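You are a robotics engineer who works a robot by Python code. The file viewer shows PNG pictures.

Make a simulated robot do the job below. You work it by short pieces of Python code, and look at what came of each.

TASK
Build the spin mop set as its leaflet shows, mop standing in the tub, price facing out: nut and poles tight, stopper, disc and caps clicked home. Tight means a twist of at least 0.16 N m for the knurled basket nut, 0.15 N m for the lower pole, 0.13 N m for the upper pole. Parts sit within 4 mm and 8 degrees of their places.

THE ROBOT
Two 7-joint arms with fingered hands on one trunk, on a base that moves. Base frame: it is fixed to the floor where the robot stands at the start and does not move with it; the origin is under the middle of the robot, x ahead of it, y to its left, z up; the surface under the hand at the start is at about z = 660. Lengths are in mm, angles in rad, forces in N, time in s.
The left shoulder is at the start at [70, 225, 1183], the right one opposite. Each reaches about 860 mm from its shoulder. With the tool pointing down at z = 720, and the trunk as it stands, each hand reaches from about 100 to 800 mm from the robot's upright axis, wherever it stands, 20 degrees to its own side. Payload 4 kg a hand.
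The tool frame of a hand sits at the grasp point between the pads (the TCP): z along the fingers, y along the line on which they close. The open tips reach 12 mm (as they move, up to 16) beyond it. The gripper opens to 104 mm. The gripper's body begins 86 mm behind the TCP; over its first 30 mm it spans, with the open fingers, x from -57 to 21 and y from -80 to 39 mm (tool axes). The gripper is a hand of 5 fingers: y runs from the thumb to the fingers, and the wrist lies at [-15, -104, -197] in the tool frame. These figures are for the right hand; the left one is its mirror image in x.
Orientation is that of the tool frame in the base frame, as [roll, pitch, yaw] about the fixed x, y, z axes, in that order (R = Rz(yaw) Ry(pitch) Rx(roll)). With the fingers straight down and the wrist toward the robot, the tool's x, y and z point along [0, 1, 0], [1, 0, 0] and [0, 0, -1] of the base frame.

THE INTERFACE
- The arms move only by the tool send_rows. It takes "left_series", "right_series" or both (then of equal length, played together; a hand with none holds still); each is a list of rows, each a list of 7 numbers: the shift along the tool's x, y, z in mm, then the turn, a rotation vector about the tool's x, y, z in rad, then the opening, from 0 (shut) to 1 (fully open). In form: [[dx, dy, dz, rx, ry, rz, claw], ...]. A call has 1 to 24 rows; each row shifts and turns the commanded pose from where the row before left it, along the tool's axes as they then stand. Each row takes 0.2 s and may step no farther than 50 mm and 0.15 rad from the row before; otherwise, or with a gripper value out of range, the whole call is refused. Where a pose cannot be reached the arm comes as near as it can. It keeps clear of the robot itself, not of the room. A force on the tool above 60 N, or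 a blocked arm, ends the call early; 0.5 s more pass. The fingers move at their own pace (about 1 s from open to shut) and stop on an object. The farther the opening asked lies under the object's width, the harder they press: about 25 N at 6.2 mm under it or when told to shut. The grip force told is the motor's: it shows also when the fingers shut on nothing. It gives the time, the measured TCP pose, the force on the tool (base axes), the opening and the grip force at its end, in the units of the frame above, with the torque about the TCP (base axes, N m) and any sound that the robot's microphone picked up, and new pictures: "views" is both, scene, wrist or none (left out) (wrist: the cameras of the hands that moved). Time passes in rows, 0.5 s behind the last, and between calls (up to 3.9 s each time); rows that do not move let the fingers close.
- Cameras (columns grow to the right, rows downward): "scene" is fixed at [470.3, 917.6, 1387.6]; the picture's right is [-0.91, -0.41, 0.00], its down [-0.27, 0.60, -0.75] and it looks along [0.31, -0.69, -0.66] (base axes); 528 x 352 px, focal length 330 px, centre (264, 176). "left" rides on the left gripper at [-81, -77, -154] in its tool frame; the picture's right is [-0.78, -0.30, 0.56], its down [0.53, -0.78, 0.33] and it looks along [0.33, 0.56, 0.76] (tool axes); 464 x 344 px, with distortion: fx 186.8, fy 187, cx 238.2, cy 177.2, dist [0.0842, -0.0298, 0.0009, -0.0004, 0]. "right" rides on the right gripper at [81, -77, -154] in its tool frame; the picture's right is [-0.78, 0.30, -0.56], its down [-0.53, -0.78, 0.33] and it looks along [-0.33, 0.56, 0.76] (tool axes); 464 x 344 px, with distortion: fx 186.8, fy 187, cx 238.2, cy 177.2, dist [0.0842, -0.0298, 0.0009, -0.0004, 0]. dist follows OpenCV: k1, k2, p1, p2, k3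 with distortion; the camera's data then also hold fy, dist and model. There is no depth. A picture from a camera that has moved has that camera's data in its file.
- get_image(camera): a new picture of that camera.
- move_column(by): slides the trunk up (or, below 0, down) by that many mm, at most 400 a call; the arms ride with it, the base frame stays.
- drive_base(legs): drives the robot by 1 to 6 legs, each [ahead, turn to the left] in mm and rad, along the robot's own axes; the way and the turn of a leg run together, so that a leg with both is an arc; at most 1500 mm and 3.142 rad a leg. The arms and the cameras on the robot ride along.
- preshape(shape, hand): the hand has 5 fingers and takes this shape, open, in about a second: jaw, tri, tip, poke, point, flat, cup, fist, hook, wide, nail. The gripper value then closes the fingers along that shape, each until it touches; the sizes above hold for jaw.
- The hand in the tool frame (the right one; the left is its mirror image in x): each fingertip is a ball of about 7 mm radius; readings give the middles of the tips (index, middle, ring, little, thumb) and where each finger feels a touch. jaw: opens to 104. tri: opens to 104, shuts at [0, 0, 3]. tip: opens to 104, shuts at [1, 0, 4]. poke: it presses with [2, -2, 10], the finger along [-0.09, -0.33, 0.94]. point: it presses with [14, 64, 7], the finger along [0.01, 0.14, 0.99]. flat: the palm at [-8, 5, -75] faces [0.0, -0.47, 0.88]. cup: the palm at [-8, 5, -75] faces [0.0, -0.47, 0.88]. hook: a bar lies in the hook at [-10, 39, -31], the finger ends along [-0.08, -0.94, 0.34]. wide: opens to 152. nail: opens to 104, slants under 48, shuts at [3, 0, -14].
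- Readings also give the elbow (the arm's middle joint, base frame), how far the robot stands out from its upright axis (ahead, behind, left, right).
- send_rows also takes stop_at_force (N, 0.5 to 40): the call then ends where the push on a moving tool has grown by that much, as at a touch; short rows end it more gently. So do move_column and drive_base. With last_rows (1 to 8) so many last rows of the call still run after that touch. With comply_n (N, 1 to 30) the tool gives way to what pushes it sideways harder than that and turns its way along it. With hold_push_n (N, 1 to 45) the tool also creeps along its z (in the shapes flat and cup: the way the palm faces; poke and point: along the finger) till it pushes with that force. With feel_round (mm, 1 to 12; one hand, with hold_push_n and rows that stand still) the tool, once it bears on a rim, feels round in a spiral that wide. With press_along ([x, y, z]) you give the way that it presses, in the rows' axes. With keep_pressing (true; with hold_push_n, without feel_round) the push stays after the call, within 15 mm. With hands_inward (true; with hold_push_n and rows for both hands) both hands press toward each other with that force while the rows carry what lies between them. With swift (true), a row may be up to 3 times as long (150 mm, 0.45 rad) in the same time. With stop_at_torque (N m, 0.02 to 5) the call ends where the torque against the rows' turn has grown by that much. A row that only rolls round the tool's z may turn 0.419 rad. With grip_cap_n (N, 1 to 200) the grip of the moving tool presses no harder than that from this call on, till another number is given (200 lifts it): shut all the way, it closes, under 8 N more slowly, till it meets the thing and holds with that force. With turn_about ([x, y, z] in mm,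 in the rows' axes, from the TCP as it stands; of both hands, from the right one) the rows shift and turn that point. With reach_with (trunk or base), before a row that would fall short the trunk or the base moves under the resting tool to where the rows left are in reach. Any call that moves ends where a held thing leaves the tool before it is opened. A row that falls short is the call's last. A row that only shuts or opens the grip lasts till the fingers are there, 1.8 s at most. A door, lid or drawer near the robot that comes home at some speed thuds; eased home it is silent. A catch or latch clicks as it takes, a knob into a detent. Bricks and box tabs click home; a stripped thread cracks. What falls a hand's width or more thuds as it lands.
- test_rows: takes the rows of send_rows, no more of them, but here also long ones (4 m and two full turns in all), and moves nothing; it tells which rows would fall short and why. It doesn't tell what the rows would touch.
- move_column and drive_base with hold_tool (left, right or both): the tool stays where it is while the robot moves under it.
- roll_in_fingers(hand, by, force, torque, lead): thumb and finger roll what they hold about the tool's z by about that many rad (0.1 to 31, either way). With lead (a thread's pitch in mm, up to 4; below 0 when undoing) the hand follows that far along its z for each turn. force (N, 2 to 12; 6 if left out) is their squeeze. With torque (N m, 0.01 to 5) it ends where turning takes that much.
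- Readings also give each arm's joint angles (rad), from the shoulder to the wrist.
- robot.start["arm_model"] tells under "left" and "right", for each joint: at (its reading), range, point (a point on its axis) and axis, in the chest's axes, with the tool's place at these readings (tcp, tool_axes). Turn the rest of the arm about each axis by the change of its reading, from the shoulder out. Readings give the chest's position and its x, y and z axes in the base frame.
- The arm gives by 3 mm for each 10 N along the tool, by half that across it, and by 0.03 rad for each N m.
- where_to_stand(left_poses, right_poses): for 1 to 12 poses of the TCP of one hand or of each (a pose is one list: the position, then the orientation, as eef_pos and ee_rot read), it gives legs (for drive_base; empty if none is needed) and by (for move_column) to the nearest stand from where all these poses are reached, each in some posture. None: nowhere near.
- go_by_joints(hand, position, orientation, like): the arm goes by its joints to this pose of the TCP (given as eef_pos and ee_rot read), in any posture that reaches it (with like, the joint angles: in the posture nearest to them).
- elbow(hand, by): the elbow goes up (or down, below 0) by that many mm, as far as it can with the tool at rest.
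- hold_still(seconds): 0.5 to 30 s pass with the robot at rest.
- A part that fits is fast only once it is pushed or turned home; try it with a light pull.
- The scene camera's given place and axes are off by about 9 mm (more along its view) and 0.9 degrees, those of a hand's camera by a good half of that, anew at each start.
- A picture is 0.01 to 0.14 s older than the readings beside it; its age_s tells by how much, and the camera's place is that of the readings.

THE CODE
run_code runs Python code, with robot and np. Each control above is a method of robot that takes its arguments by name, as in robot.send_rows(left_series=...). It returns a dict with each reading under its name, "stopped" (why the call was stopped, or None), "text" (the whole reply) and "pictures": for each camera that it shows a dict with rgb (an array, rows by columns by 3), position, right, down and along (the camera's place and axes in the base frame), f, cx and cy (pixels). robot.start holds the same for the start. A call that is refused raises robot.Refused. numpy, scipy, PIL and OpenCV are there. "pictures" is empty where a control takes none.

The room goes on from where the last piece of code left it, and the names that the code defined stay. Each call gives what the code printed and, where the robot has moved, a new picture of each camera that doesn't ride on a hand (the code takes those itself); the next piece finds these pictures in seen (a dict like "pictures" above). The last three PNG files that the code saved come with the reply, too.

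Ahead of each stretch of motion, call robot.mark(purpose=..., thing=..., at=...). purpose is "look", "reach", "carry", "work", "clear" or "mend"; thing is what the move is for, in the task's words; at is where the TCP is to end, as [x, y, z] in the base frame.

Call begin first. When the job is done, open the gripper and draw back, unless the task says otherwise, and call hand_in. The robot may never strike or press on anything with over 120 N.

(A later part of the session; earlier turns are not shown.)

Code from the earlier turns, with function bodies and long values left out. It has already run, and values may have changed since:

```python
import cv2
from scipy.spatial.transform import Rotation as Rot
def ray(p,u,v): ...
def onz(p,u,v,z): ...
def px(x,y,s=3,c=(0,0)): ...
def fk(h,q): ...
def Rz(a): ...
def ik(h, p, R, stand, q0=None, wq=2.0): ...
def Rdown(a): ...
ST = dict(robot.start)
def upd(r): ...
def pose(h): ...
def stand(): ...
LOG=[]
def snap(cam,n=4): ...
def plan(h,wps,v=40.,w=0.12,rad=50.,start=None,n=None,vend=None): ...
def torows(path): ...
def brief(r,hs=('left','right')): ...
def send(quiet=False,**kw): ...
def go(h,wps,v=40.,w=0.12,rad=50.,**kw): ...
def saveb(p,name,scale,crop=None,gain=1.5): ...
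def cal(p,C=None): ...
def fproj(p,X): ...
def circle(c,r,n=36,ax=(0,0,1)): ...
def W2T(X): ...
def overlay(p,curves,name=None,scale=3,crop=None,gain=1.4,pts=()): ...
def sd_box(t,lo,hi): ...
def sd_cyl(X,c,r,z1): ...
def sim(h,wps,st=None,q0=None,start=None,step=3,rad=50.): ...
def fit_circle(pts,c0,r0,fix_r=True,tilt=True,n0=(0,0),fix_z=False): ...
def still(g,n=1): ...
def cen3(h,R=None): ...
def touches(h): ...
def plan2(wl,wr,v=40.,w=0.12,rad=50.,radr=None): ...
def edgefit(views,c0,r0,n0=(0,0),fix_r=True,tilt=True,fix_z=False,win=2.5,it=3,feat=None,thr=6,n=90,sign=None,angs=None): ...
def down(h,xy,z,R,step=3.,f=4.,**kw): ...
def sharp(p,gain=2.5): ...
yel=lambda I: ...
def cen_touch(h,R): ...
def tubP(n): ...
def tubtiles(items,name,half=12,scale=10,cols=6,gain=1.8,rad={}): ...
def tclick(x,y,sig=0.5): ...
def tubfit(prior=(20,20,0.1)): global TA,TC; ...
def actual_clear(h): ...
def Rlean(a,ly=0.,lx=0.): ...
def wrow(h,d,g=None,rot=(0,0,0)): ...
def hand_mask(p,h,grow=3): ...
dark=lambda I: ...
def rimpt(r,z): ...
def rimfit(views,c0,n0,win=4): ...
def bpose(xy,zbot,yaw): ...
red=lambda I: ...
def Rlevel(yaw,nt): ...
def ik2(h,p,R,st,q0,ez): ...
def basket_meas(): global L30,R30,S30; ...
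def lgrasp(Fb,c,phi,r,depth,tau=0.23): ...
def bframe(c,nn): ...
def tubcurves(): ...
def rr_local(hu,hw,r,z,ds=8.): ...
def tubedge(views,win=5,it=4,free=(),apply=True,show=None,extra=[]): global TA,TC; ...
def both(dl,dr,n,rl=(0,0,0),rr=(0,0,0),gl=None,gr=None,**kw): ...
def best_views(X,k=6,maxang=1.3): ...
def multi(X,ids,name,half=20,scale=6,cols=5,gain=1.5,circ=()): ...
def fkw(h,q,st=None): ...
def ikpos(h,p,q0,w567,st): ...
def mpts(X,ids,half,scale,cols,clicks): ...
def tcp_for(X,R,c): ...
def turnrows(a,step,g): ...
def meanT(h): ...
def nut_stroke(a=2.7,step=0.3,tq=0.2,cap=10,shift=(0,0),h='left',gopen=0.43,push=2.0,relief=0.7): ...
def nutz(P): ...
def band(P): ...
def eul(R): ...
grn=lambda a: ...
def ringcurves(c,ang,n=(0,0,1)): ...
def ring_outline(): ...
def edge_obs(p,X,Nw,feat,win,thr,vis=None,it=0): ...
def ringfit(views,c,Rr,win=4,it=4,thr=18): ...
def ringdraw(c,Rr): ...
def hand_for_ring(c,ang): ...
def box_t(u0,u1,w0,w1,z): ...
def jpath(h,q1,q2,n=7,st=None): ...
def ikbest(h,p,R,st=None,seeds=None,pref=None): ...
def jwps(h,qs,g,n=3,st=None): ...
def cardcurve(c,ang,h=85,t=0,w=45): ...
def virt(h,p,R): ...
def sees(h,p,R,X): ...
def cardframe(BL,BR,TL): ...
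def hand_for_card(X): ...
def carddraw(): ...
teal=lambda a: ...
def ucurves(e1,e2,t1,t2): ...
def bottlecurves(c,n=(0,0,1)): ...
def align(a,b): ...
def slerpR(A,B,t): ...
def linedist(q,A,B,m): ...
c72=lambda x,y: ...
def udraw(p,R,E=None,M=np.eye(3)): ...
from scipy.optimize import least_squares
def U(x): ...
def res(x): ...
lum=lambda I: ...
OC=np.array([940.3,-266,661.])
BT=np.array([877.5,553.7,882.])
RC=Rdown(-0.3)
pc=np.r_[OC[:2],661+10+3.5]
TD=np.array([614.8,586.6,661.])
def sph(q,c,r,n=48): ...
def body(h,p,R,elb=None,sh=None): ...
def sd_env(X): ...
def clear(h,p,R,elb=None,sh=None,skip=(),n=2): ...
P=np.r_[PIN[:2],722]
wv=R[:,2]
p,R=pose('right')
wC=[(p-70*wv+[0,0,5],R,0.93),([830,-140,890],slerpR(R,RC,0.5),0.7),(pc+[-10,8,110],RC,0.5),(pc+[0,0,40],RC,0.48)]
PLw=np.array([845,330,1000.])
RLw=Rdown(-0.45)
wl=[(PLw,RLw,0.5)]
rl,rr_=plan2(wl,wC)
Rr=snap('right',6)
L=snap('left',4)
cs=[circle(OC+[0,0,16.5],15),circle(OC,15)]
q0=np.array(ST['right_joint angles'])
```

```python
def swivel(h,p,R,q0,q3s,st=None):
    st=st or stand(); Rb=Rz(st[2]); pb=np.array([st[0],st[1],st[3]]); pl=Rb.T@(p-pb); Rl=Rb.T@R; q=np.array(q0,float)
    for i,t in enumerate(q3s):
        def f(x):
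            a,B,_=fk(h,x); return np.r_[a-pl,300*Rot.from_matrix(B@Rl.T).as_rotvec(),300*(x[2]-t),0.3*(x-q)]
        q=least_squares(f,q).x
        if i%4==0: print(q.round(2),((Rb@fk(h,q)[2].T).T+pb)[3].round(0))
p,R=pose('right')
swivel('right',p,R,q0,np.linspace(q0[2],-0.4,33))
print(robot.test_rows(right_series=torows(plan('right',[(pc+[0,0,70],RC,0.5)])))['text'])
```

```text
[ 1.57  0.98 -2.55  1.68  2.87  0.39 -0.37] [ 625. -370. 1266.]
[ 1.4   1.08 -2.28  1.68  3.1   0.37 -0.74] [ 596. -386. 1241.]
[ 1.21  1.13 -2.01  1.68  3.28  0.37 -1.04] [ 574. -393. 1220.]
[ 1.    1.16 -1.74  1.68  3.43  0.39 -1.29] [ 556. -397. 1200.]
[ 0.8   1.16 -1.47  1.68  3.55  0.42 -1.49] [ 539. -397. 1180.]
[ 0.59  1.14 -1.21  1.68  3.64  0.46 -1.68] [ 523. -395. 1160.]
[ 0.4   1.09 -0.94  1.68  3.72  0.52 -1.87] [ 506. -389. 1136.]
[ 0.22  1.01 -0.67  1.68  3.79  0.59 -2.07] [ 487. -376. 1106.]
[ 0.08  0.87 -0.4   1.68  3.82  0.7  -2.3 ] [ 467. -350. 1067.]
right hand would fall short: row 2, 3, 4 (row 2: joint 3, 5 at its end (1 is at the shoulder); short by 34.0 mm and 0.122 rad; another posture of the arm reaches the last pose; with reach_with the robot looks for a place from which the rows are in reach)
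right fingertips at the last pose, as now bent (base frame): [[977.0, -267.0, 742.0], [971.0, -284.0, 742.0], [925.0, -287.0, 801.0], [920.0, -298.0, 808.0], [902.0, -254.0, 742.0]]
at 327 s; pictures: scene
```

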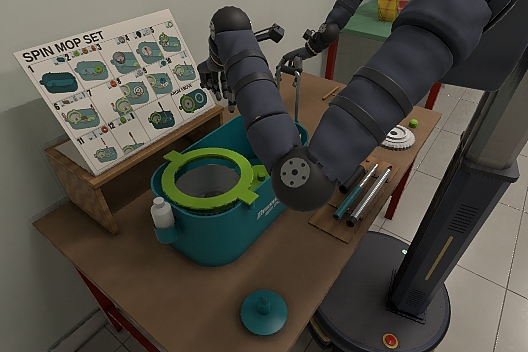

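```python
def jdev(h,q0,q1,n=15):
    A=fkw(h,q0,None)[0]; B=fkw(h,q1,None)[0]; d=(B-A)/np.linalg.norm(B-A); m=0; c=(999,); zmin=1e9
    for t in np.linspace(0,1,n):
        a,Rm,pts=fkw(h,q0+(q1-q0)*t,None); s=np.clip((a-A)@d,0,np.linalg.norm(B-A)); m=max(m,np.linalg.norm(a-A-s*d)); c=min(c,clear(h,a,Rm,pts[3],pts[1])[0]); zmin=min(zmin,a[2])
    return round(m),c,round(zmin)
for yaw in (-0.9,-0.6,-0.3,0.1):
  for seed in ([0.35,0.5,-0.45,1.2,0.25,-0.8,0.6],[0.7,0.8,-1.1,1.2,0.8,-0.6,0.3],[1.0,0.8,-1.6,1.2,1.3,-0.6,0.]):
    P1=pc+[-3,3,70]; R1=Rdown(yaw)
    q1,e,pts=ik('right',P1,R1,stand(),seed,wq=1.0); print(yaw,q1,round(e),pts[3].round(0),jdev('right',q0,q1))
```

```text
-0.9 [ 0.36  0.38 -0.32  1.17 -0.14 -1.14  1.2 ] 0 [ 557. -220. 1002.] (261, (54, 'fing', 'leaf'), 745)
-0.9 [ 0.55  0.63 -0.9   1.17  0.18 -1.13  1.55] 0 [ 587. -284. 1055.] (166, (96, 'cam', 'U'), 745)
-0.9 [ 0.79  0.71 -1.36  1.17  0.39 -1.07  1.78] 0 [ 619. -304. 1101.] (122, (87, 'fing', 'table'), 741)
-0.6 [ 0.31  0.46 -0.33  1.22  0.03 -0.97  0.92] 0 [ 540. -244. 1006.] (252, (61, 'cam', 'Ugrip'), 744)
-0.6 [ 0.5   0.69 -0.86  1.22  0.23 -0.93  1.28] 0 [ 568. -302. 1058.] (164, (98, 'cam', 'U'), 745)
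-0.6 [ 0.7   0.78 -1.25  1.22  0.34 -0.88  1.5 ] 0 [ 595. -321. 1098.] (123, (96, 'fing', 'table'), 745)
-0.3 [ 0.31  0.57 -0.41  1.22  0.29 -0.8   0.61] 0 [ 534. -274. 1020.] (225, (76, 'cam', 'Ugrip'), 744)
-0.3 [ 0.48  0.76 -0.86  1.22  0.38 -0.72  0.95] 0 [ 558. -318. 1068.] (152, (101, 'fing', 'table'), 745)
-0.3 [ 0.63  0.82 -1.16  1.22  0.42 -0.66  1.14] 0 [ 578. -332. 1097.] (119, (101, 'fing', 'table'), 745)
0.1 [ 0.37  0.68 -0.52  1.14  0.8  -0.63 -0.01] 0 [ 542. -301. 1044.] (187, (102, 'fing', 'table'), 745)
0.1 [ 0.6   0.84 -1.08  1.14  0.91 -0.44  0.31] 0 [ 570. -337. 1097.] (111, (102, 'fing', 'table'), 745)
0.1 [ 0.74  0.88 -1.34  1.14  0.91 -0.36  0.47] 0 [ 587. -344. 1120.] (87, (101, 'fing', 'table'), 744)
at 327 s; pictures: none, as the robot has not moved
```

```python
P1=pc+[-2,2,60]
q1,e,pts=ik('right',P1,RC,stand(),[0.48,0.76,-0.86,1.22,0.38,-0.72,0.95],wq=1.0); print(q1,jdev('right',q0,q1))
r=upd(robot.go_by_joints(hand='right',position=[float(v) for v in P1],orientation=[float(v) for v in eul(RC)],like=[float(v) for v in q1])); brief(r,('right',))
Rr=snap('right',6); print(Rr['id'])
overlay(Rr,cs,'r.png',6,crop=(170,150,330,290))
```

```text
[ 0.48  0.74 -0.87  1.18  0.38 -0.69  0.94] (151, (92, 'fing', 'table'), 735)
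t=330.5 stopped=None
 right p=[ 937.5 -264.3  734.5] yaw=-0.299 z=[0.005, 0.003, -1.0] F=[0.7, -0.2, -0.4] T=[-0.01, 0.01, -0.02] gap=60.4 gf=0.0 elbow=[558.7, -312.8, 1062.6] q=[0.48, 0.74, -0.86, 1.18, 0.38, -0.68, 0.93]
181
at 330 s; pictures: scene, r.png
```

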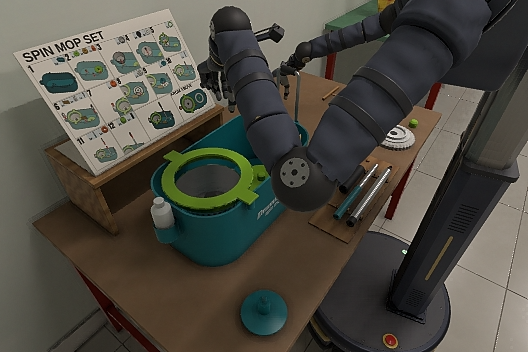

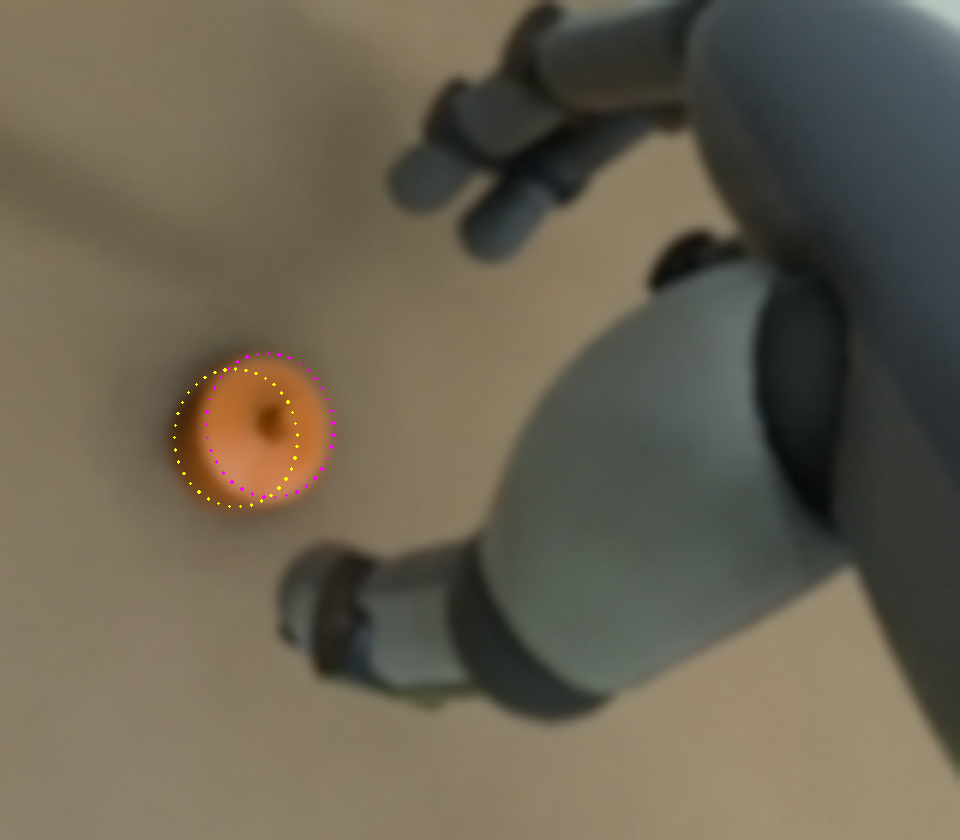

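```python
pg=tcp_for(np.r_[OC[:2]+[-0.5,0.3],670.],RC,[0,-0.9,3.5]); print(pg)
rl,rr_=plan2([(PLw,RLw,0.5)],[(pg+[0,0,20],RC,0.46),(pg,RC,0.44)],v=22)
r=send(left=rl,right=rr_,quiet=True); brief(r,('right','left'))
r=send(right=still(0,1),grip_cap_n=16)
Rr=snap('right',6); p,R=pose('right'); print(Rr['id'])
overlay(Rr,cs,'r.png',6,crop=(170,150,330,290))
```

```text
[ 940.66 -265.97  673.5 ]
t=331.8 stopped=None
 right p=[ 941.7 -265.3  673. ] yaw=-0.299 z=[-0.008, 0.0, -1.0] F=[-0.2, -0.2, 0.2] T=[0.02, 0.01, 0.01] gap=44.1 gf=0.1 elbow=[579.6, -272.5, 1039.7] q=[0.51, 0.59, -0.87, 0.86, 0.36, -0.5, 0.88]
 left p=[ 844.5  330.9 1000.8] yaw=-0.448 z=[0.001, 0.004, -1.0] F=[-0.9, -0.1, 0.3] T=[-0.02, 0.03, 0.01] gap=51.2 gf=0.0 elbow=[543.0, 577.4, 1069.0] q=[0.42, 0.79, -0.43, 2.15, 0.8, -1.4, 0.3]
 left joints allow a turn about the tool's z of: [3.491, -1.047] | right joints allow a turn about the tool's z of: [1.047, -0.175]
t=333.1 stopped=None
 right p=[ 941.6 -265.7  673. ] yaw=-0.299 z=[-0.004, -0.002, -1.0] F=[-0.5, -0.4, 0.4] T=[0.0, 0.0, 0.01] gap=22.1 gf=13.7 elbow=[579.6, -272.5, 1039.7] q=[0.51, 0.59, -0.87, 0.87, 0.35, -0.5, 0.88]
 right_touch: [[6.6, 12.8, 3.4], [-8.4, 14.6, 3.9], -, -, [-0.7, -12.4, 1.4]] | right joints allow a turn about the tool's z of: [1.047, -0.175]
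182
at 333 s; pictures: scene, r.png
```

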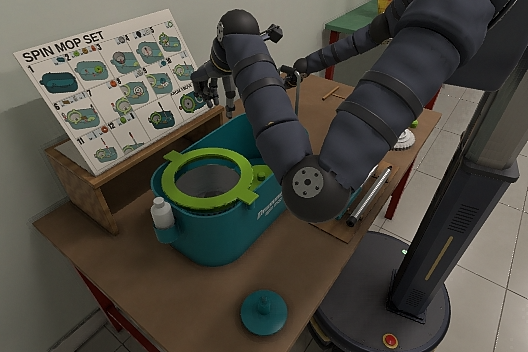

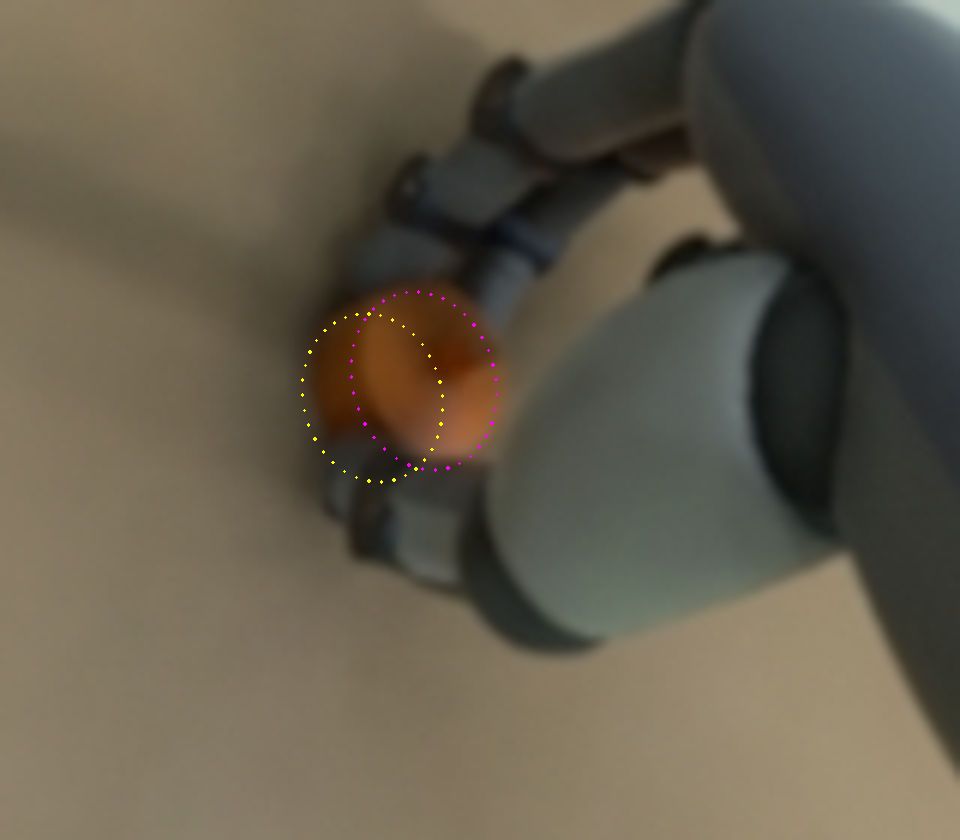

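```python
def rotw(P,a,c=None):
    c=np.r_[stand()[:2],0] if c is None else c; return c+Rz(a)@(np.array(P,float)-c)
def sweep(h,p,R,q,a,st,n=8):
    _,_,pts=fkw(h,q,st); c=np.r_[st[:2],0]
    print(h,'sweep',[clear(h,rotw(p,t,c),Rz(t)@R,rotw(pts[3],t,c),rotw(pts[1],t,c))[0] for t in np.linspace(0,a,n)])
p,R=pose('right'); st0=stand(); st1=(st0[0],st0[1],st0[2],st0[3]+70); st2=(st0[0],st0[1],0.7,st0[3]+70)
Ppre=np.array([895,-60,990.]); Rpre=Rdown(0.05)
q=sim('right',[(Ppre,Rpre,0)],st=st1,start=(p+[0,0,70],R),step=3)
sweep('right',Ppre,Rpre,q,0.7,st1)
RB=Rdown(1.0)
q=sim('right',[(BT+[-15,-30,90],RB,0),(BT+[0,0,30],RB,0),(BT,RB,0)],st=st2,q0=q,start=(rotw(Ppre,0.7),Rz(0.7)@Rpre),step=2)
pl,Rl=pose('left'); sweep('left',pl+[0,0,70],Rl,np.array(ST['left_joint angles']),0.7,st1); print(rotw(pl,0.7))
```

```text
[ 942. -266.  743.] e=0 [ 0.51  0.58 -0.87  0.86  0.35 -0.5   0.88] elb [ 580. -272. 1112.] [(100, 'fing', 'table'), (145, 'fing', 'wall')]
[ 929. -209.  811.] e=0 [ 0.45  0.71 -0.86  1.31  0.32 -0.76  0.93] elb [ 556. -307. 1125.] [(149, 'cam', 'U'), (152, 'cam', 'Ugrip')]
[ 912. -136.  899.] e=0 [ 0.49  0.77 -0.87  1.68  0.36 -1.03  0.92] elb [ 558. -322. 1142.] [(94, 'cam', 'Ugrip'), (99, 'cam', 'U')]
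[897. -67. 982.] e=0 [ 0.6   0.74 -0.89  1.91  0.43 -1.27  0.89] elb [ 584. -314. 1151.] [(115, 'thumb', 'U'), (115, 'thumb', 'Ugrip')]
[895. -60. 990.] e=0 [ 0.61  0.73 -0.89  1.93  0.44 -1.3   0.88] elb [ 588. -312. 1152.] [(110, 'thumb', 'U'), (110, 'thumb', 'Ugrip')]
right sweep [(110, 'thumb', 'U'), (73, 'thumb', 'U'), (53, 'thumb', 'U'), (58, 'thumb', 'U'), (88, 'thumb', 'Ugrip'), (105, 'fing', 'leaf'), (119, 'fore', 'Ugrip'), (113, 'fore', 'Ugrip')]
[887. 327. 990.] e=0 [ 0.61  0.73 -0.89  1.93  0.44 -1.3   0.88] elb [ 814.  -63. 1151.] [(113, 'fore', 'Ugrip'), (124, 'fore', 'U')]
[880. 379. 985.] e=0 [ 0.69  0.6  -0.94  1.79  0.43 -1.28  0.82] elb [ 814.  -16. 1143.] [(99, 'fore', 'Ugrip'), (110, 'elbow', 'U')]
[871. 455. 978.] e=0 [ 0.79  0.4  -0.99  1.55  0.45 -1.21  0.71] elb [ 807.   55. 1143.] [(83, 'elbow', 'Ugrip'), (95, 'elbow', 'U')]
[867. 528. 956.] e=0 [ 0.88  0.2  -1.03  1.21  0.47 -1.06  0.59] elb [ 787.  123. 1152.] [(90, 'fing', 'bottle'), (100, 'elbow', 'Ugrip')]
[878. 554. 893.] e=0 [ 0.88  0.06 -1.06  0.85  0.47 -0.83  0.51] elb [ 760.  162. 1152.] [(35, 'fing', 'bottle'), (63, 'thumb', 'ring')]
[878. 554. 882.] e=0 [ 0.88  0.04 -1.06  0.81  0.47 -0.79  0.5 ] elb [ 756.  165. 1150.] [(26, 'fing', 'bottle'), (52, 'thumb', 'ring')]
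left sweep [(214, 'thumb', 'card'), (215, 'thumb', 'card'), (224, 'thumb', 'card'), (224, 'fing', 'bottle'), (224, 'fing', 'bottle'), (235, 'fing', 'bottle'), (255, 'fing', 'tub'), (278, 'fing', 'tabF')]
[ 596.34  593.78 1000.8 ]
at 333 s; pictures: none, as the robot has not moved
```

```python
robot.mark(purpose='carry',thing='orange bottle cap',at=[float(v) for v in BT])
r=upd(robot.move_column(by=70)); brief(r,('right',))
Ppre=np.array([897,-60,1005.])
r=go('right',[(Ppre,Rpre,0)],v=45)
print(stand()); p,R=pose('right'); sweep('right',p,R,np.array(ST['right_joint angles']),0.7,stand())
Rr=snap('right',4); saveb(Rr,'r.png',6,crop=(170,150,330,290))
```

```text
t=334.5 stopped=None
 right p=[ 941.  -264.4  742.3] yaw=-0.299 z=[-0.006, -0.001, -1.0] F=[0.2, 0.6, 0.3] T=[-0.02, -0.02, -0.01] gap=20.1 gf=16.0 elbow=[578.7, -274.1, 1110.7] q=[0.51, 0.59, -0.88, 0.86, 0.36, -0.5, 0.88]
 right_touch: [[6.2, 13.0, 3.3], [-7.3, 14.6, 4.5], -, -, [-0.2, -13.1, 3.3]]
t=336.8 stopped=None
 right p=[ 896.7  -60.5 1005.3] yaw=0.048 z=[-0.001, -0.004, -1.0] F=[-0.5, -0.6, 0.4] T=[-0.01, 0.02, 0.0] gap=20.1 gf=16.2 elbow=[594.2, -311.6, 1158.3] q=[0.65, 0.74, -0.89, 1.95, 0.47, -1.34, 0.88]
 right_touch: [[6.5, 13.0, 4.4], [-8.9, 15.0, 4.0], -, -, [-0.9, -12.4, 2.8]] | right joints allow a turn about the tool's z of: [2.094, -3.665]
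(360.4, 122.2, np.float64(0.001599998634668764), 1351.7)
right sweep [(114, 'thumb', 'Ugrip'), (81, 'thumb', 'U'), (64, 'thumb', 'U'), (68, 'thumb', 'U'), (94, 'thumb', 'Ugrip'), (110, 'fing', 'leaf'), (128, 'fore', 'Ugrip'), (122, 'fore', 'Ugrip')]
at 337 s; pictures: scene, r.png
```

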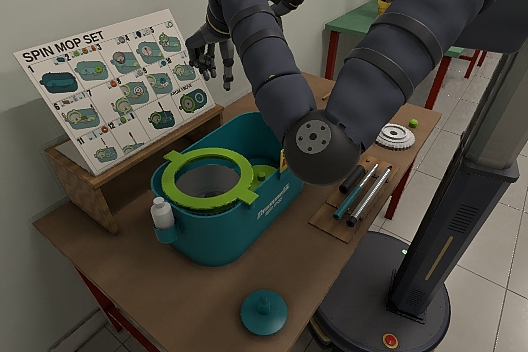

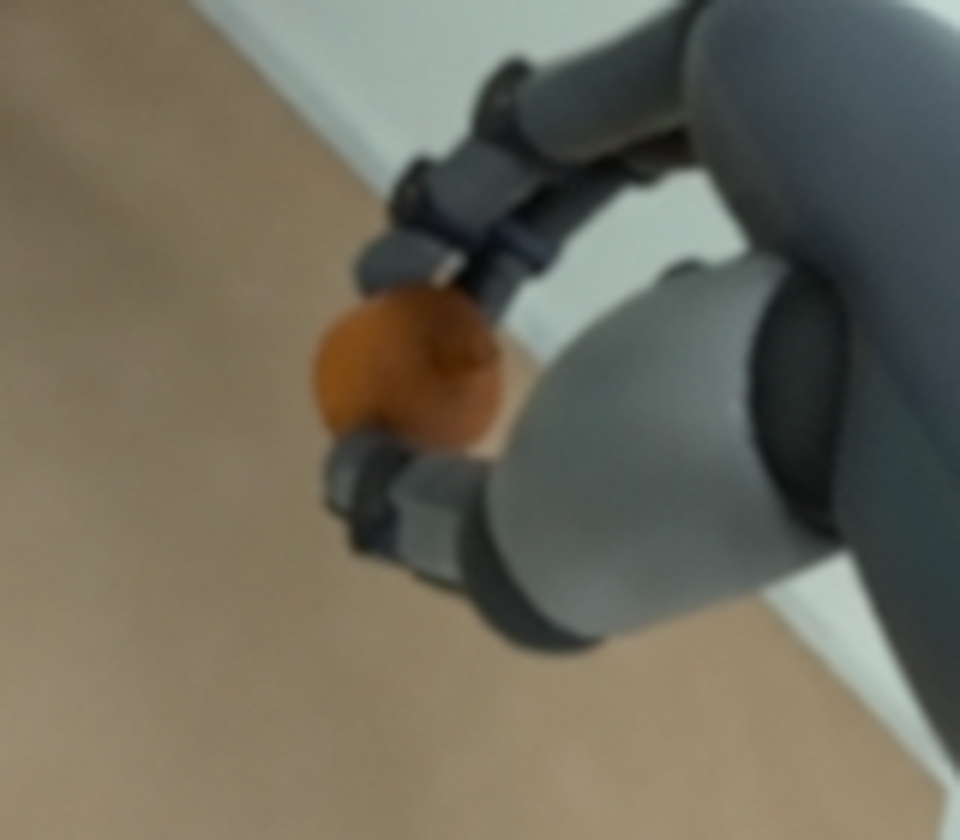

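```python
q=cal(LOG[168])
def ony(q,u,v,y): o,d=ray(q,u,v); return o+d*(y-o[1])/d[1]
for nm,(x,y),yy in (('front-left edge low',(1185,900),180),('front-left edge high',(1395,520),180),('collar',(1385,500),195),('back',(1530,550),180)):
    print(nm,ony(q,*px(x,y,3),yy).round(0))
for m in ((1325,342),(880,1050),(1110,690)): print('table edge',W2T(onz(q,*px(*m,3),661)).round(0))
print('axis',W2T([360,122,0]).round(0))
for pt in ((-110,60),(-110,-60),(-100,75),(-100,-75)): print(pt,W2T(np.r_[360,122,0]+Rz(0.7)@np.r_[pt,0]).round(0))
```

```text
front-left edge low [289. 180. 290.]
front-left edge high [282. 180. 884.]
collar [299. 195. 909.]
back [191. 180. 887.]
table edge [-359. -924.  661.]
table edge [-358.  263.  661.]
table edge [-361. -137.  661.]
axis [-420. -269.    0.]
(-110, 60) [-536. -318.    0.]
(-110, -60) [-442. -392.    0.]
(-100, 75) [-541. -301.    0.]
(-100, -75) [-424. -394.    0.]
at 337 s; pictures: none, as the robot has not moved
```

```python
r=upd(robot.drive_base(legs=[[0,0.7]])); brief(r,('right','left')); print(stand(),ST['robot x, y, heading'])
wr=[(BT+[-8,-25,85],RB,0),(BT+[0,0,38],RB,0)]
PLw2=np.array([622,597,925.]); RLw2=Rdown(0.3)
wl=[(PLw2,RLw2,0.6)]
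sim('right',wr,step=2); sim('left',wl,step=3)
print(sees('left',PLw2,RLw2,[BT,TD+[0,0,70]]))
```

```text
t=339.2 stopped=None
 right p=[ 889.2  324.9 1005.1] yaw=0.744 z=[-0.002, 0.003, -1.0] F=[0.3, -0.2, -0.3] T=[-0.03, 0.04, 0.0] gap=20.5 gf=15.5 elbow=[819.9, -64.4, 1159.2] q=[0.64, 0.75, -0.88, 1.95, 0.47, -1.33, 0.88]
 left p=[ 596.8  592.3 1070.2] yaw=0.257 z=[-0.003, 0.005, -1.0] F=[0.1, 0.5, 0.6] T=[-0.04, -0.01, 0.01] gap=51.2 gf=0.1 elbow=[206.0, 589.2, 1142.5] q=[0.42, 0.79, -0.43, 2.15, 0.8, -1.41, 0.31]
 right_touch: [[6.3, 13.4, 4.3], [-8.7, 14.7, 4.4], -, -, [-1.1, -13.9, 2.6]]
(360.5, 121.7, np.float64(0.6992325991847559), 1351.7) [359.1, 119.1, 0.702]
[ 889.  325. 1005.] e=0 [ 0.64  0.75 -0.88  1.95  0.47 -1.33  0.88] elb [ 819.  -65. 1157.] [(122, 'fore', 'Ugrip'), (133, 'fore', 'U')]
[884. 377. 995.] e=0 [ 0.71  0.61 -0.93  1.81  0.46 -1.3   0.82] elb [ 818.  -16. 1147.] [(104, 'elbow', 'Ugrip'), (114, 'elbow', 'U')]
[877. 456. 981.] e=0 [ 0.81  0.41 -1.    1.54  0.46 -1.21  0.71] elb [ 810.   55. 1145.] [(86, 'elbow', 'Ugrip'), (97, 'elbow', 'U')]
[871. 532. 958.] e=0 [ 0.9   0.19 -1.04  1.19  0.49 -1.05  0.58] elb [ 789.  128. 1155.] [(92, 'fing', 'bottle'), (104, 'elbow', 'Ugrip')]
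[878. 554. 920.] e=0 [ 0.91  0.09 -1.05  0.95  0.49 -0.91  0.53] elb [ 771.  156. 1156.] [(59, 'fing', 'bottle'), (90, 'thumb', 'ring')]
[ 597.  592. 1070.] e=0 [ 0.42  0.79 -0.43  2.15  0.8  -1.41  0.31] elb [ 209.  587. 1142.] [(277, 'fing', 'tabF'), (277, 'fing', 'tub')]
[610. 595. 994.] e=0 [ 0.31  0.73 -0.5   2.02  0.65 -1.23  0.28] elb [ 205.  563. 1117.] [(209, 'fing', 'tub'), (216, 'fing', 'tabF')]
[622. 597. 925.] e=0 [ 0.26  0.66 -0.55  1.86  0.55 -1.07  0.24] elb [ 211.  541. 1097.] [(155, 'fing', 'tub'), (170, 'fing', 'ring')]
(array([ 571.,  495., 1080.]), [((263, 56), 'ok'), ((305, 235), 'ok')])
at 339 s; pictures: scene
```

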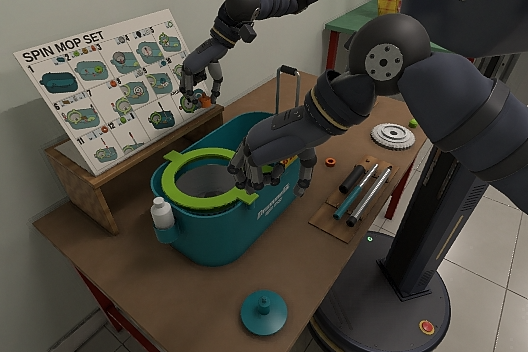

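```python
rl,rr_=plan2(wl,wr)
r=send(left=rl+still(0.6,1),right=rr_+still(0,1))
Rr=snap('right',8); L=snap('left',8); S=snap('scene',8); print(Rr['id'],L['id'],S['id'])
def capc(p,R,c=(0,-0.9,12.5)): 
    b=p+R@np.array(c); a=-R[:,2]
    return [circle(b,15,36,a),circle(b+16.5*a,15,36,a)]
p,R=pose('right'); cs=capc(p,R)+[circle(BT,11),circle(BT-[0,0,13],11)]
multi(BT+[0,0,15],[Rr['id'],L['id'],S['id']],'m.png',half=32,scale=8,cols=3,gain=1.3,circ=cs)
multi(BT+[0,0,15],[Rr['id'],L['id'],S['id']],'m2.png',half=32,scale=8,cols=3,gain=1.3)
saveb(L,'l.png',2)
```

```text
t=341.2 stopped=None
 left p=[622.3 598.6 924.6] yaw=0.296 z=[-0.002, 0.0, -1.0] F=[0.1, -0.5, -0.2] T=[-0.01, -0.01, 0.02] gap=61.6 gf=0.1 elbow=[209.6, 543.8, 1097.9] q=[0.26, 0.65, -0.56, 1.85, 0.55, -1.07, 0.24]
 right p=[876.8 554.1 919.9] yaw=0.996 z=[0.003, 0.0, -1.0] F=[-0.3, 0.8, 0.5] T=[-0.02, -0.02, -0.01] gap=20.6 gf=16.3 elbow=[771.4, 156.7, 1157.3] q=[0.91, 0.09, -1.06, 0.95, 0.48, -0.91, 0.54]
 right_touch: [[5.7, 12.2, 4.1], [-8.9, 15.1, 4.1], -, -, [-0.9, -12.3, 2.4]] | left joints allow a turn about the tool's z of: [3.316, -1.92] | right joints allow a turn about the tool's z of: [1.047, -0.873]
184 185 186
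at 341 s; pictures: scene, m.png, m2.png, l.png
```

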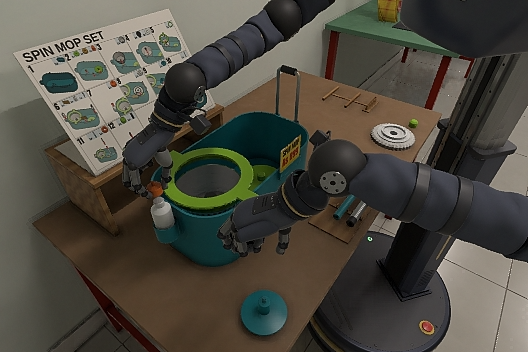

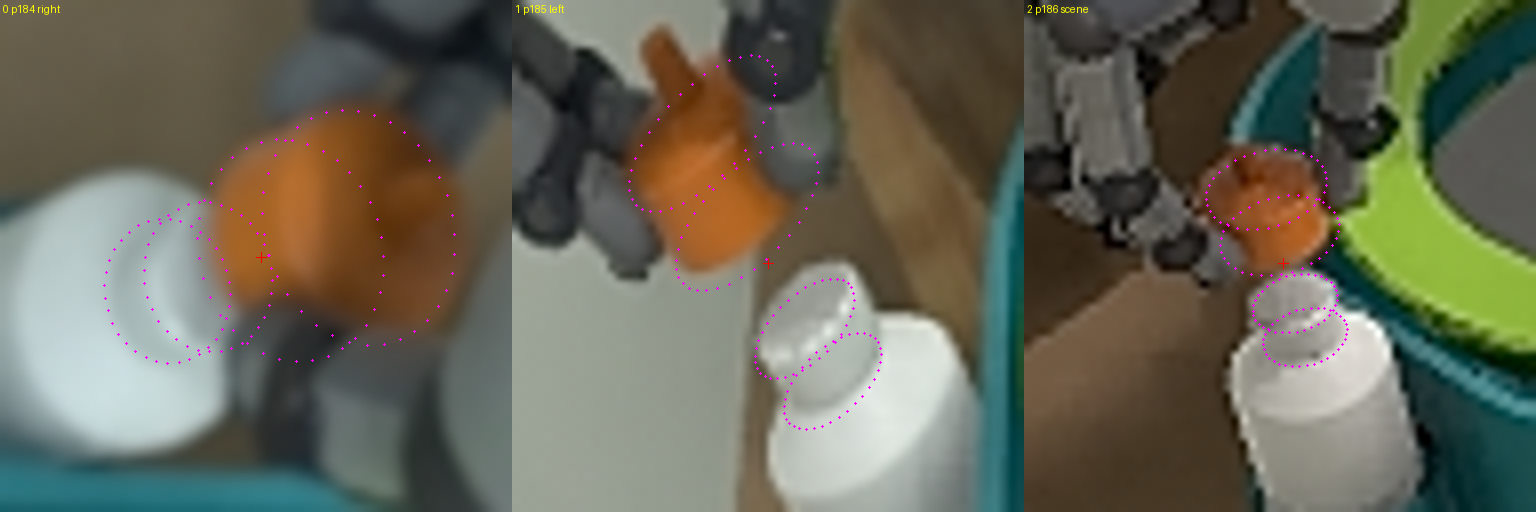

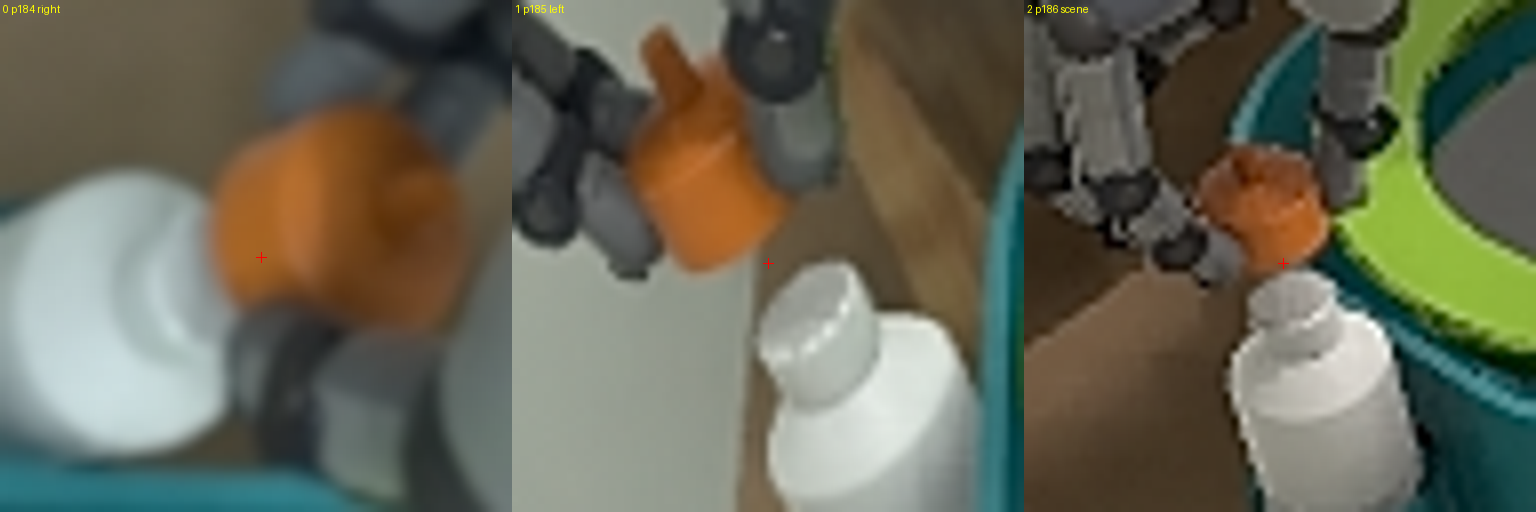

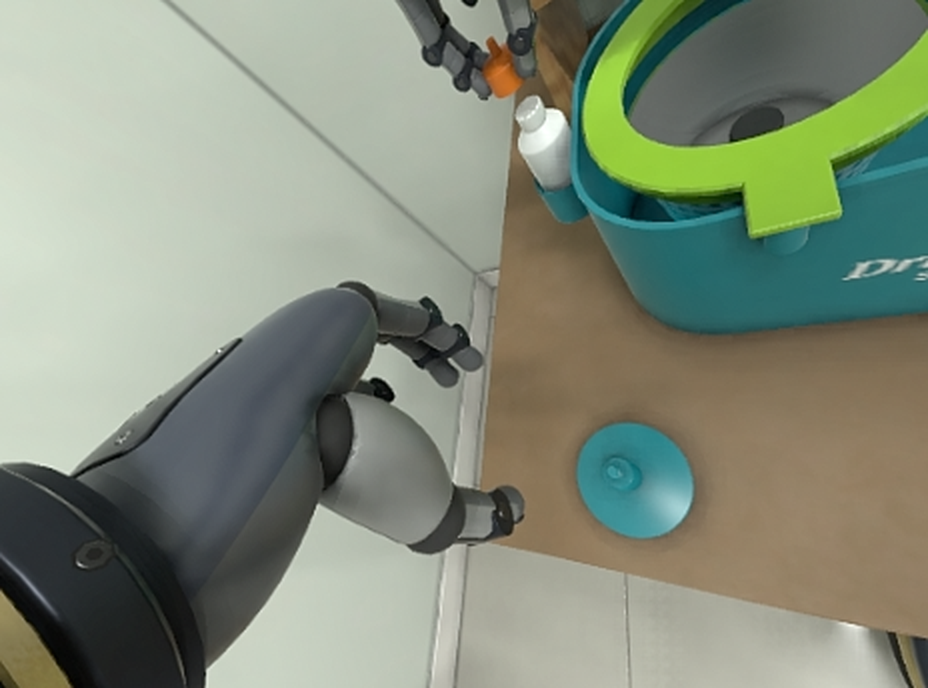

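```python
def revpts(c,a,prof,n=48):
    return np.vstack([circle(np.array(c)+a*z,max(r,0.01),n,a) for r,z in prof])
def silh(q,c,a,prof,step=0.7,ss=6):
    """outline (px) of a solid of revolution, union of the hulls of consecutive rings"""
    U=[fproj(q,circle(np.array(c)+a*z,max(r,0.01),48,a)) for r,z in prof]; A=np.vstack(U); lo=np.floor(A.min(0))-3; hi=np.ceil(A.max(0))+3
    im=np.zeros((int((hi[1]-lo[1])*ss),int((hi[0]-lo[0])*ss)),np.uint8)
    for u,v in zip(U[:-1],U[1:]):
        h=cv2.convexHull((((np.vstack([u,v])-lo)*ss)*16).astype(np.int32)); cv2.fillConvexPoly(im,h,255,cv2.LINE_8,4)
    return im,lo,ss
def sdist(q,c,a,prof,m):
    """signed px distance of image points m to the outline (analytic: min over hulls)"""
    U=[fproj(q,circle(np.array(c)+a*z,max(r,0.01),40,a)) for r,z in prof]; best=np.full(len(m),1e9)
    for u,v in zip(U[:-1],U[1:]):
        P_=np.vstack([u,v]); H=ConvexHull(P_); d=(m@H.equations[:,:2].T+H.equations[:,2]).max(1); best=np.minimum(best,d)
    return best
from scipy.spatial import ConvexHull
def outline_pts(p,c,a,prof,feat,win=2.5,thr=10,excl=None):
    q=cal(p); im,lo,ss=silh(q,c,a,prof); cn=max(cv2.findContours(im,cv2.RETR_EXTERNAL,cv2.CHAIN_APPROX_NONE)[0],key=len)[:,0,:].astype(float)
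    k=5; t=np.roll(cn,-k,0)-np.roll(cn,k,0); nr=np.c_[t[:,1],-t[:,0]]; nr/=np.linalg.norm(nr,axis=1)[:,None]+1e-9
    uv=(cn/ss+lo)[::ss]; nr=nr[::ss]
    if ((uv-uv.mean(0))*nr).sum()<0: nr=-nr
    s=np.arange(-win-1,win+1.01,0.25); XY=(uv[:,None]+s[None,:,None]*nr[:,None]).astype(np.float32)
    F=feat(cv2.remap(np.asarray(p['rgb'],np.float32),XY[...,0],XY[...,1],cv2.INTER_CUBIC)); g=F[:,:-8]-F[:,8:]; k=g.argmax(1)
    H,W=np.asarray(p['rgb']).shape[:2]
    ok=(g.max(1)>thr)&(k>0)&(k<g.shape[1]-1)&(uv.min(1)>3)&(uv[:,0]<W-4)&(uv[:,1]<H-4)
    m=uv+s[4:-4][k][:,None]*nr
    if excl is not None: ok&=~excl(m)
    return m[ok]
def revfit(views,c0,a0,prof,feat,win=2.5,thr=10,it=3,tilt=True,fix_z=False,wt=None,prior=0.,excl=None,fs=0.4):
    c=np.array(c0,float); a=np.array(a0,float)/np.linalg.norm(a0); a00=a.copy()
    for k in range(it):
        obs=[(cal(p),outline_pts(p,c,a,prof,feat,win if k==0 else min(win,1.5),thr,(excl or {}).get(p['id']))) for p in views]
        e1=np.cross(a,[0,1,0] if abs(a[1])<0.9 else [1,0,0]); e1/=np.linalg.norm(e1); e2=np.cross(a,e1)
        def un(x):
            aa=a+(x[3]*e1+x[4]*e2 if tilt else 0); return c+x[:3]*[1,1,0 if fix_z else 1],aa/np.linalg.norm(aa)
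        def f(x):
            cc,aa=un(x); return np.r_[np.concatenate([sdist(q,cc,aa,prof,m) for q,m in obs if len(m)]),0.02*x[:3],0.02*x[3:],prior*(aa-a00)]
        s=least_squares(f,np.zeros(5),loss='cauchy',f_scale=fs,x_scale=[1,1,1,.03,.03],diff_step=None); c,a=un(s.x)
    return c,a,[(len(m),round(float(np.median(np.abs(sdist(q,c,a,prof,m)))),2),round(float(np.median(sdist(q,c,a,prof,m))),2)) for q,m in obs if len(m)]
def rings(c,a,prof,n=36): return [circle(np.array(c)+np.array(a)*z,max(r,0.01),n,a) for r,z in prof]
org=lambda I:I[...,0]-I[...,2]
for rc,hc in ((15,16.5),(14.5,16),(14,17),(14.5,17)):
    prof=[(rc,0),(rc,hc),(3.2,hc+3),(3,hc+12)]
    print(rc,hc,revfit([LOG[i] for i in (38,51,181,157)],OC,[0,0,1],prof,org,tilt=False))
```

```text
15 16.5 (array([ 939.16, -264.88,  660.68]), array([0., 0., 1.]), [(87, 0.44, -0.42), (74, 0.29, -0.23), (64, 0.23, -0.2), (36, 0.56, 0.01)])
14.5 16 (array([ 938.69, -264.54,  661.88]), array([0., 0., 1.]), [(85, 0.24, -0.01), (75, 0.24, 0.07), (64, 0.31, 0.21), (35, 0.61, 0.27)])
14 17 (array([ 938.43, -264.6 ,  661.63]), array([0., 0., 1.]), [(83, 0.3, 0.29), (74, 0.3, 0.23), (62, 0.36, 0.26), (39, 0.74, 0.34)])
14.5 17 (array([ 938.68, -264.53,  661.16]), array([0., 0., 1.]), [(86, 0.24, -0.13), (79, 0.26, -0.13), (64, 0.36, 0.12), (38, 0.65, 0.2)])
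at 341 s; pictures: none, as the robot has not moved
```

```python
CAPP=[(14.5,0),(14.5,16.3),(3.2,19.3),(3,28.5)]
BOTP=[(11,0),(11,-13),(20.5,-24),(20.5,-60)]
p,R=pose('right'); c0=p+R@[0,-0.9,11.5]
V=[Rr,L,S]
for vs in (V,[Rr,L],[Rr,S]):
    cc,ca,info=revfit(vs,c0,[0,0,1],CAPP,org,it=4); print('cap',cc,ca,info,'tool',R.T@(cc-p))
    bc,ba,info=revfit(vs,BT,[0,0,1],BOTP,lambda I:I.min(-1),it=4,thr=12); print('bot',bc,ba,info,'d',bc-cc)
cc,ca,info=revfit(V,c0,[0,0,1],CAPP,org,it=4); bc,ba,info=revfit(V,BT,[0,0,1],BOTP,lambda I:I.min(-1),it=4,thr=12)
multi(BT+[0,0,15],[Rr['id'],L['id'],S['id']],'m.png',half=32,scale=8,cols=3,gain=1.3,circ=rings(cc,ca,CAPP)+rings(bc,ba,BOTP[:3]))
```

```text
cap [877.67 553.74 908.8 ] [0.03 0.01 1.  ] [(74, 0.34, 0.24), (54, 0.44, -0.17), (41, 0.38, 0.05)] tool [-0.9   0.15 11.1 ]
bot [880.41 552.1  883.67] [ 0.06 -0.03  1.  ] [(72, 0.72, 0.65), (94, 0.21, 0.05), (61, 0.46, 0.21)] d [  2.74  -1.64 -25.14]
cap [876.31 553.05 910.42] [0.02 0.01 1.  ] [(73, 0.3, 0.27), (55, 0.25, -0.13)] tool [-0.15 -1.16  9.48]
bot [871.15 550.54 888.4 ] [-0.04 -0.03  1.  ] [(62, 0.43, 0.16), (94, 0.27, -0.02)] d [ -5.16  -2.51 -22.02]
cap [878.19 553.95 907.99] [0.03 0.03 1.  ] [(71, 0.27, 0.13), (40, 0.22, 0.01)] tool [-1.22  0.61 11.92]
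bot [878.13 553.89 883.69] [ 0.02 -0.    1.  ] [(55, 0.18, 0.01), (60, 0.38, 0.36)] d [ -0.06  -0.06 -24.3 ]
at 341 s; pictures: m.png
```

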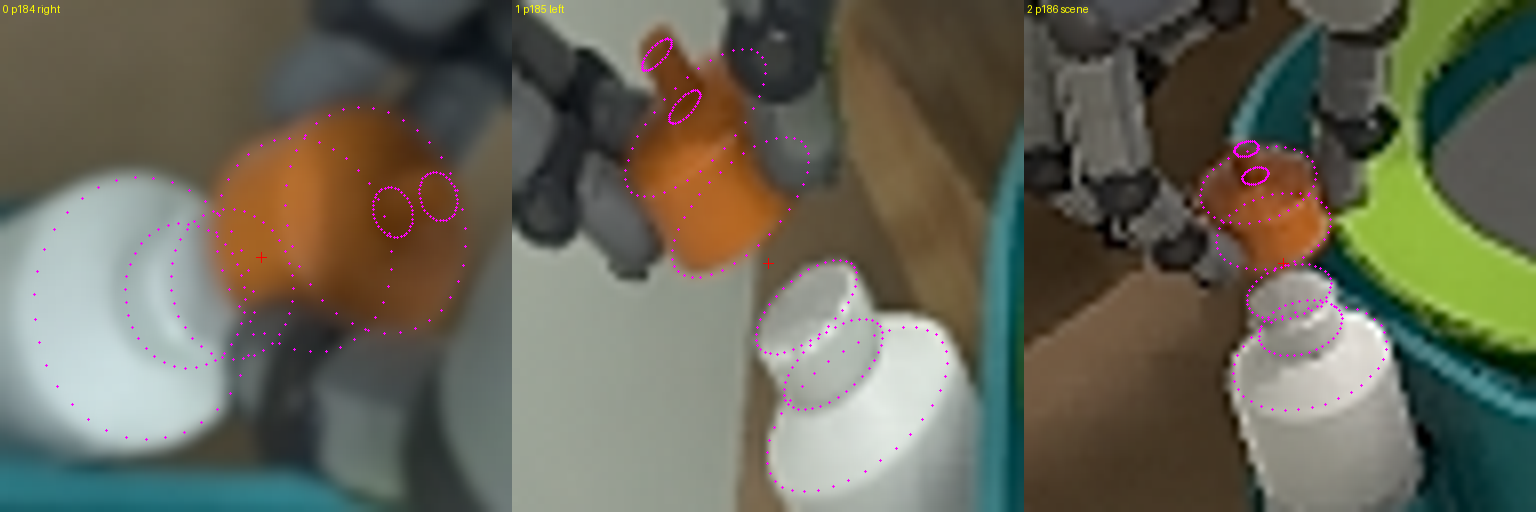

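```python
for v in V:
    q=cal(v); hd=BT-q['position']; hd[2]=0; hd/=np.linalg.norm(hd); lat=np.array([-hd[1],hd[0],0])
    c1,a1,i1=revfit([v],[877.5,553.7,908.5],[0.02,0.01,1],CAPP,org,it=4,tilt=False,fix_z=True)
    b1,a2,i2=revfit([v],[877.5,553.7,882.5],[0,0,1],BOTP[:3]+[(20.5,-40)],lambda I:I.min(-1),it=4,thr=12,tilt=False,fix_z=True)
    print(v['cam'],hd[:2],'cap',c1,i1,'bot',b1,i2,'along %.1f lat %.1f'%((b1-c1)@hd,(b1-c1)@lat))
```

```text
right [0.98 0.18] cap [877.56 553.91 908.5 ] [(71, 0.26, 0.09)] bot [875.95 553.97 882.5 ] [(46, 0.36, 0.16)] along -1.6 lat 0.4
left [0.98 0.18] cap [879.42 553.2  908.5 ] [(54, 0.22, 0.05)] bot [881.41 552.3  882.5 ] [(71, 0.32, 0.31)] along 1.8 lat -1.2
scene [ 0.75 -0.66] cap [878.29 554.76 908.5 ] [(39, 0.06, 0.03)] bot [879.29 552.76 882.5 ] [(48, 0.33, 0.31)] along 2.1 lat -0.8
at 341 s; pictures: none, as the robot has not moved
```

```python
rows=[wrow('right',[-0.15,-0.35,-5],0)]*2+[wrow('right',[0,0,-5],0)]*2+[wrow('right',[0,0,-2.5],0)]*9
ST.pop('heard',None)
r=send(right=rows,stop_at_force=3); print(r.get('heard'))
Rr=snap('right',8); L=snap('left',8); S=snap('scene',8); print(Rr['id'],L['id'],S['id'])
multi(BT+[0,0,5],[Rr['id'],L['id'],S['id']],'m2.png',half=32,scale=8,cols=3,gain=1.3)
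```

```text
t=344.4 stopped=stopped in row 13 (right hand): the force on the tool changed by as much as was asked; the commanded pose now lies on the row's line, as far along as the tool got
 right p=[878.2 555.  884. ] yaw=0.994 z=[0.003, -0.0, -1.0] F=[0.0, 0.1, 1.5] T=[0.01, -0.01, -0.02] gap=20.7 gf=16.0 elbow=[755.4, 165.3, 1149.8] q=[0.88, 0.04, -1.06, 0.82, 0.47, -0.8, 0.51]
 right_touch: [[6.2, 13.0, 3.9], [-9.4, 13.6, 3.9], -, -, [-1.2, -13.6, 2.7]] | right joints allow a turn about the tool's z of: [0.873, -0.698] | stopped in row 13 (right hand): the force on the tool changed by as much as was asked; the commanded pose now lies on the row's line, as far along as the tool got
None
187 188 189
at 344 s; pictures: scene, m2.png
```

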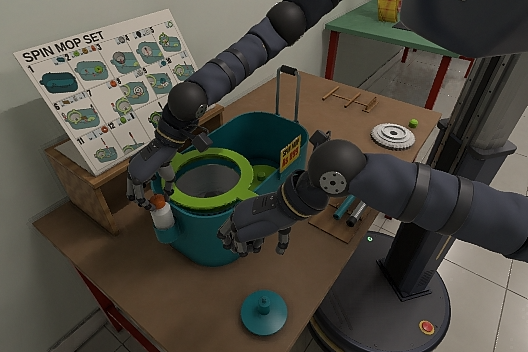

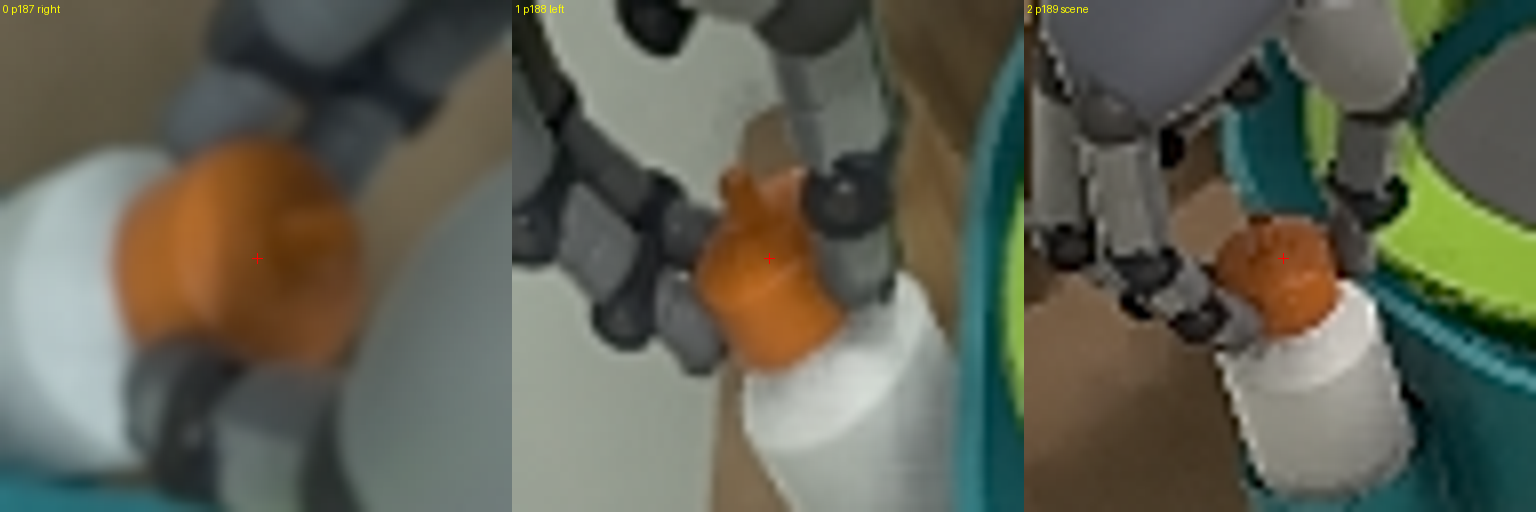

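```python
robot.mark(purpose='work',thing='orange bottle cap',at=[878.,554.5,880.])
r=send(right=[wrow('right',[0,0,-1.2],0)]*6,stop_at_force=8); print(r.get('heard'))
Rr=snap('right',8); L=snap('left',8); S=snap('scene',8); print(Rr['id'],L['id'],S['id'])
multi(BT+[0,0,5],[Rr['id'],L['id'],S['id']],'m2.png',half=32,scale=8,cols=3,gain=1.3)
```

```text
t=346.3 stopped=stopped in row 6 (right hand): the force on the tool changed by as much as was asked; the commanded pose now lies on the row's line, as far along as the tool got
 right p=[877.3 555.9 884.6] yaw=0.996 z=[0.004, 0.005, -1.0] F=[0.3, -0.5, 2.6] T=[0.02, -0.06, -0.02] gap=20.8 gf=16.0 elbow=[755.5, 164.2, 1149.5] q=[0.88, 0.04, -1.06, 0.81, 0.46, -0.79, 0.51]
 right_touch: [[5.7, 12.1, 3.8], [-9.2, 13.8, 3.3], -, -, [-1.2, -13.7, 4.2]] | right joints allow a turn about the tool's z of: [0.873, -0.524] | stopped in row 6 (right hand): the force on the tool changed by as much as was asked; the commanded pose now lies on the row's line, as far along as the tool got
None
190 191 192
at 346 s; pictures: scene, m2.png
```

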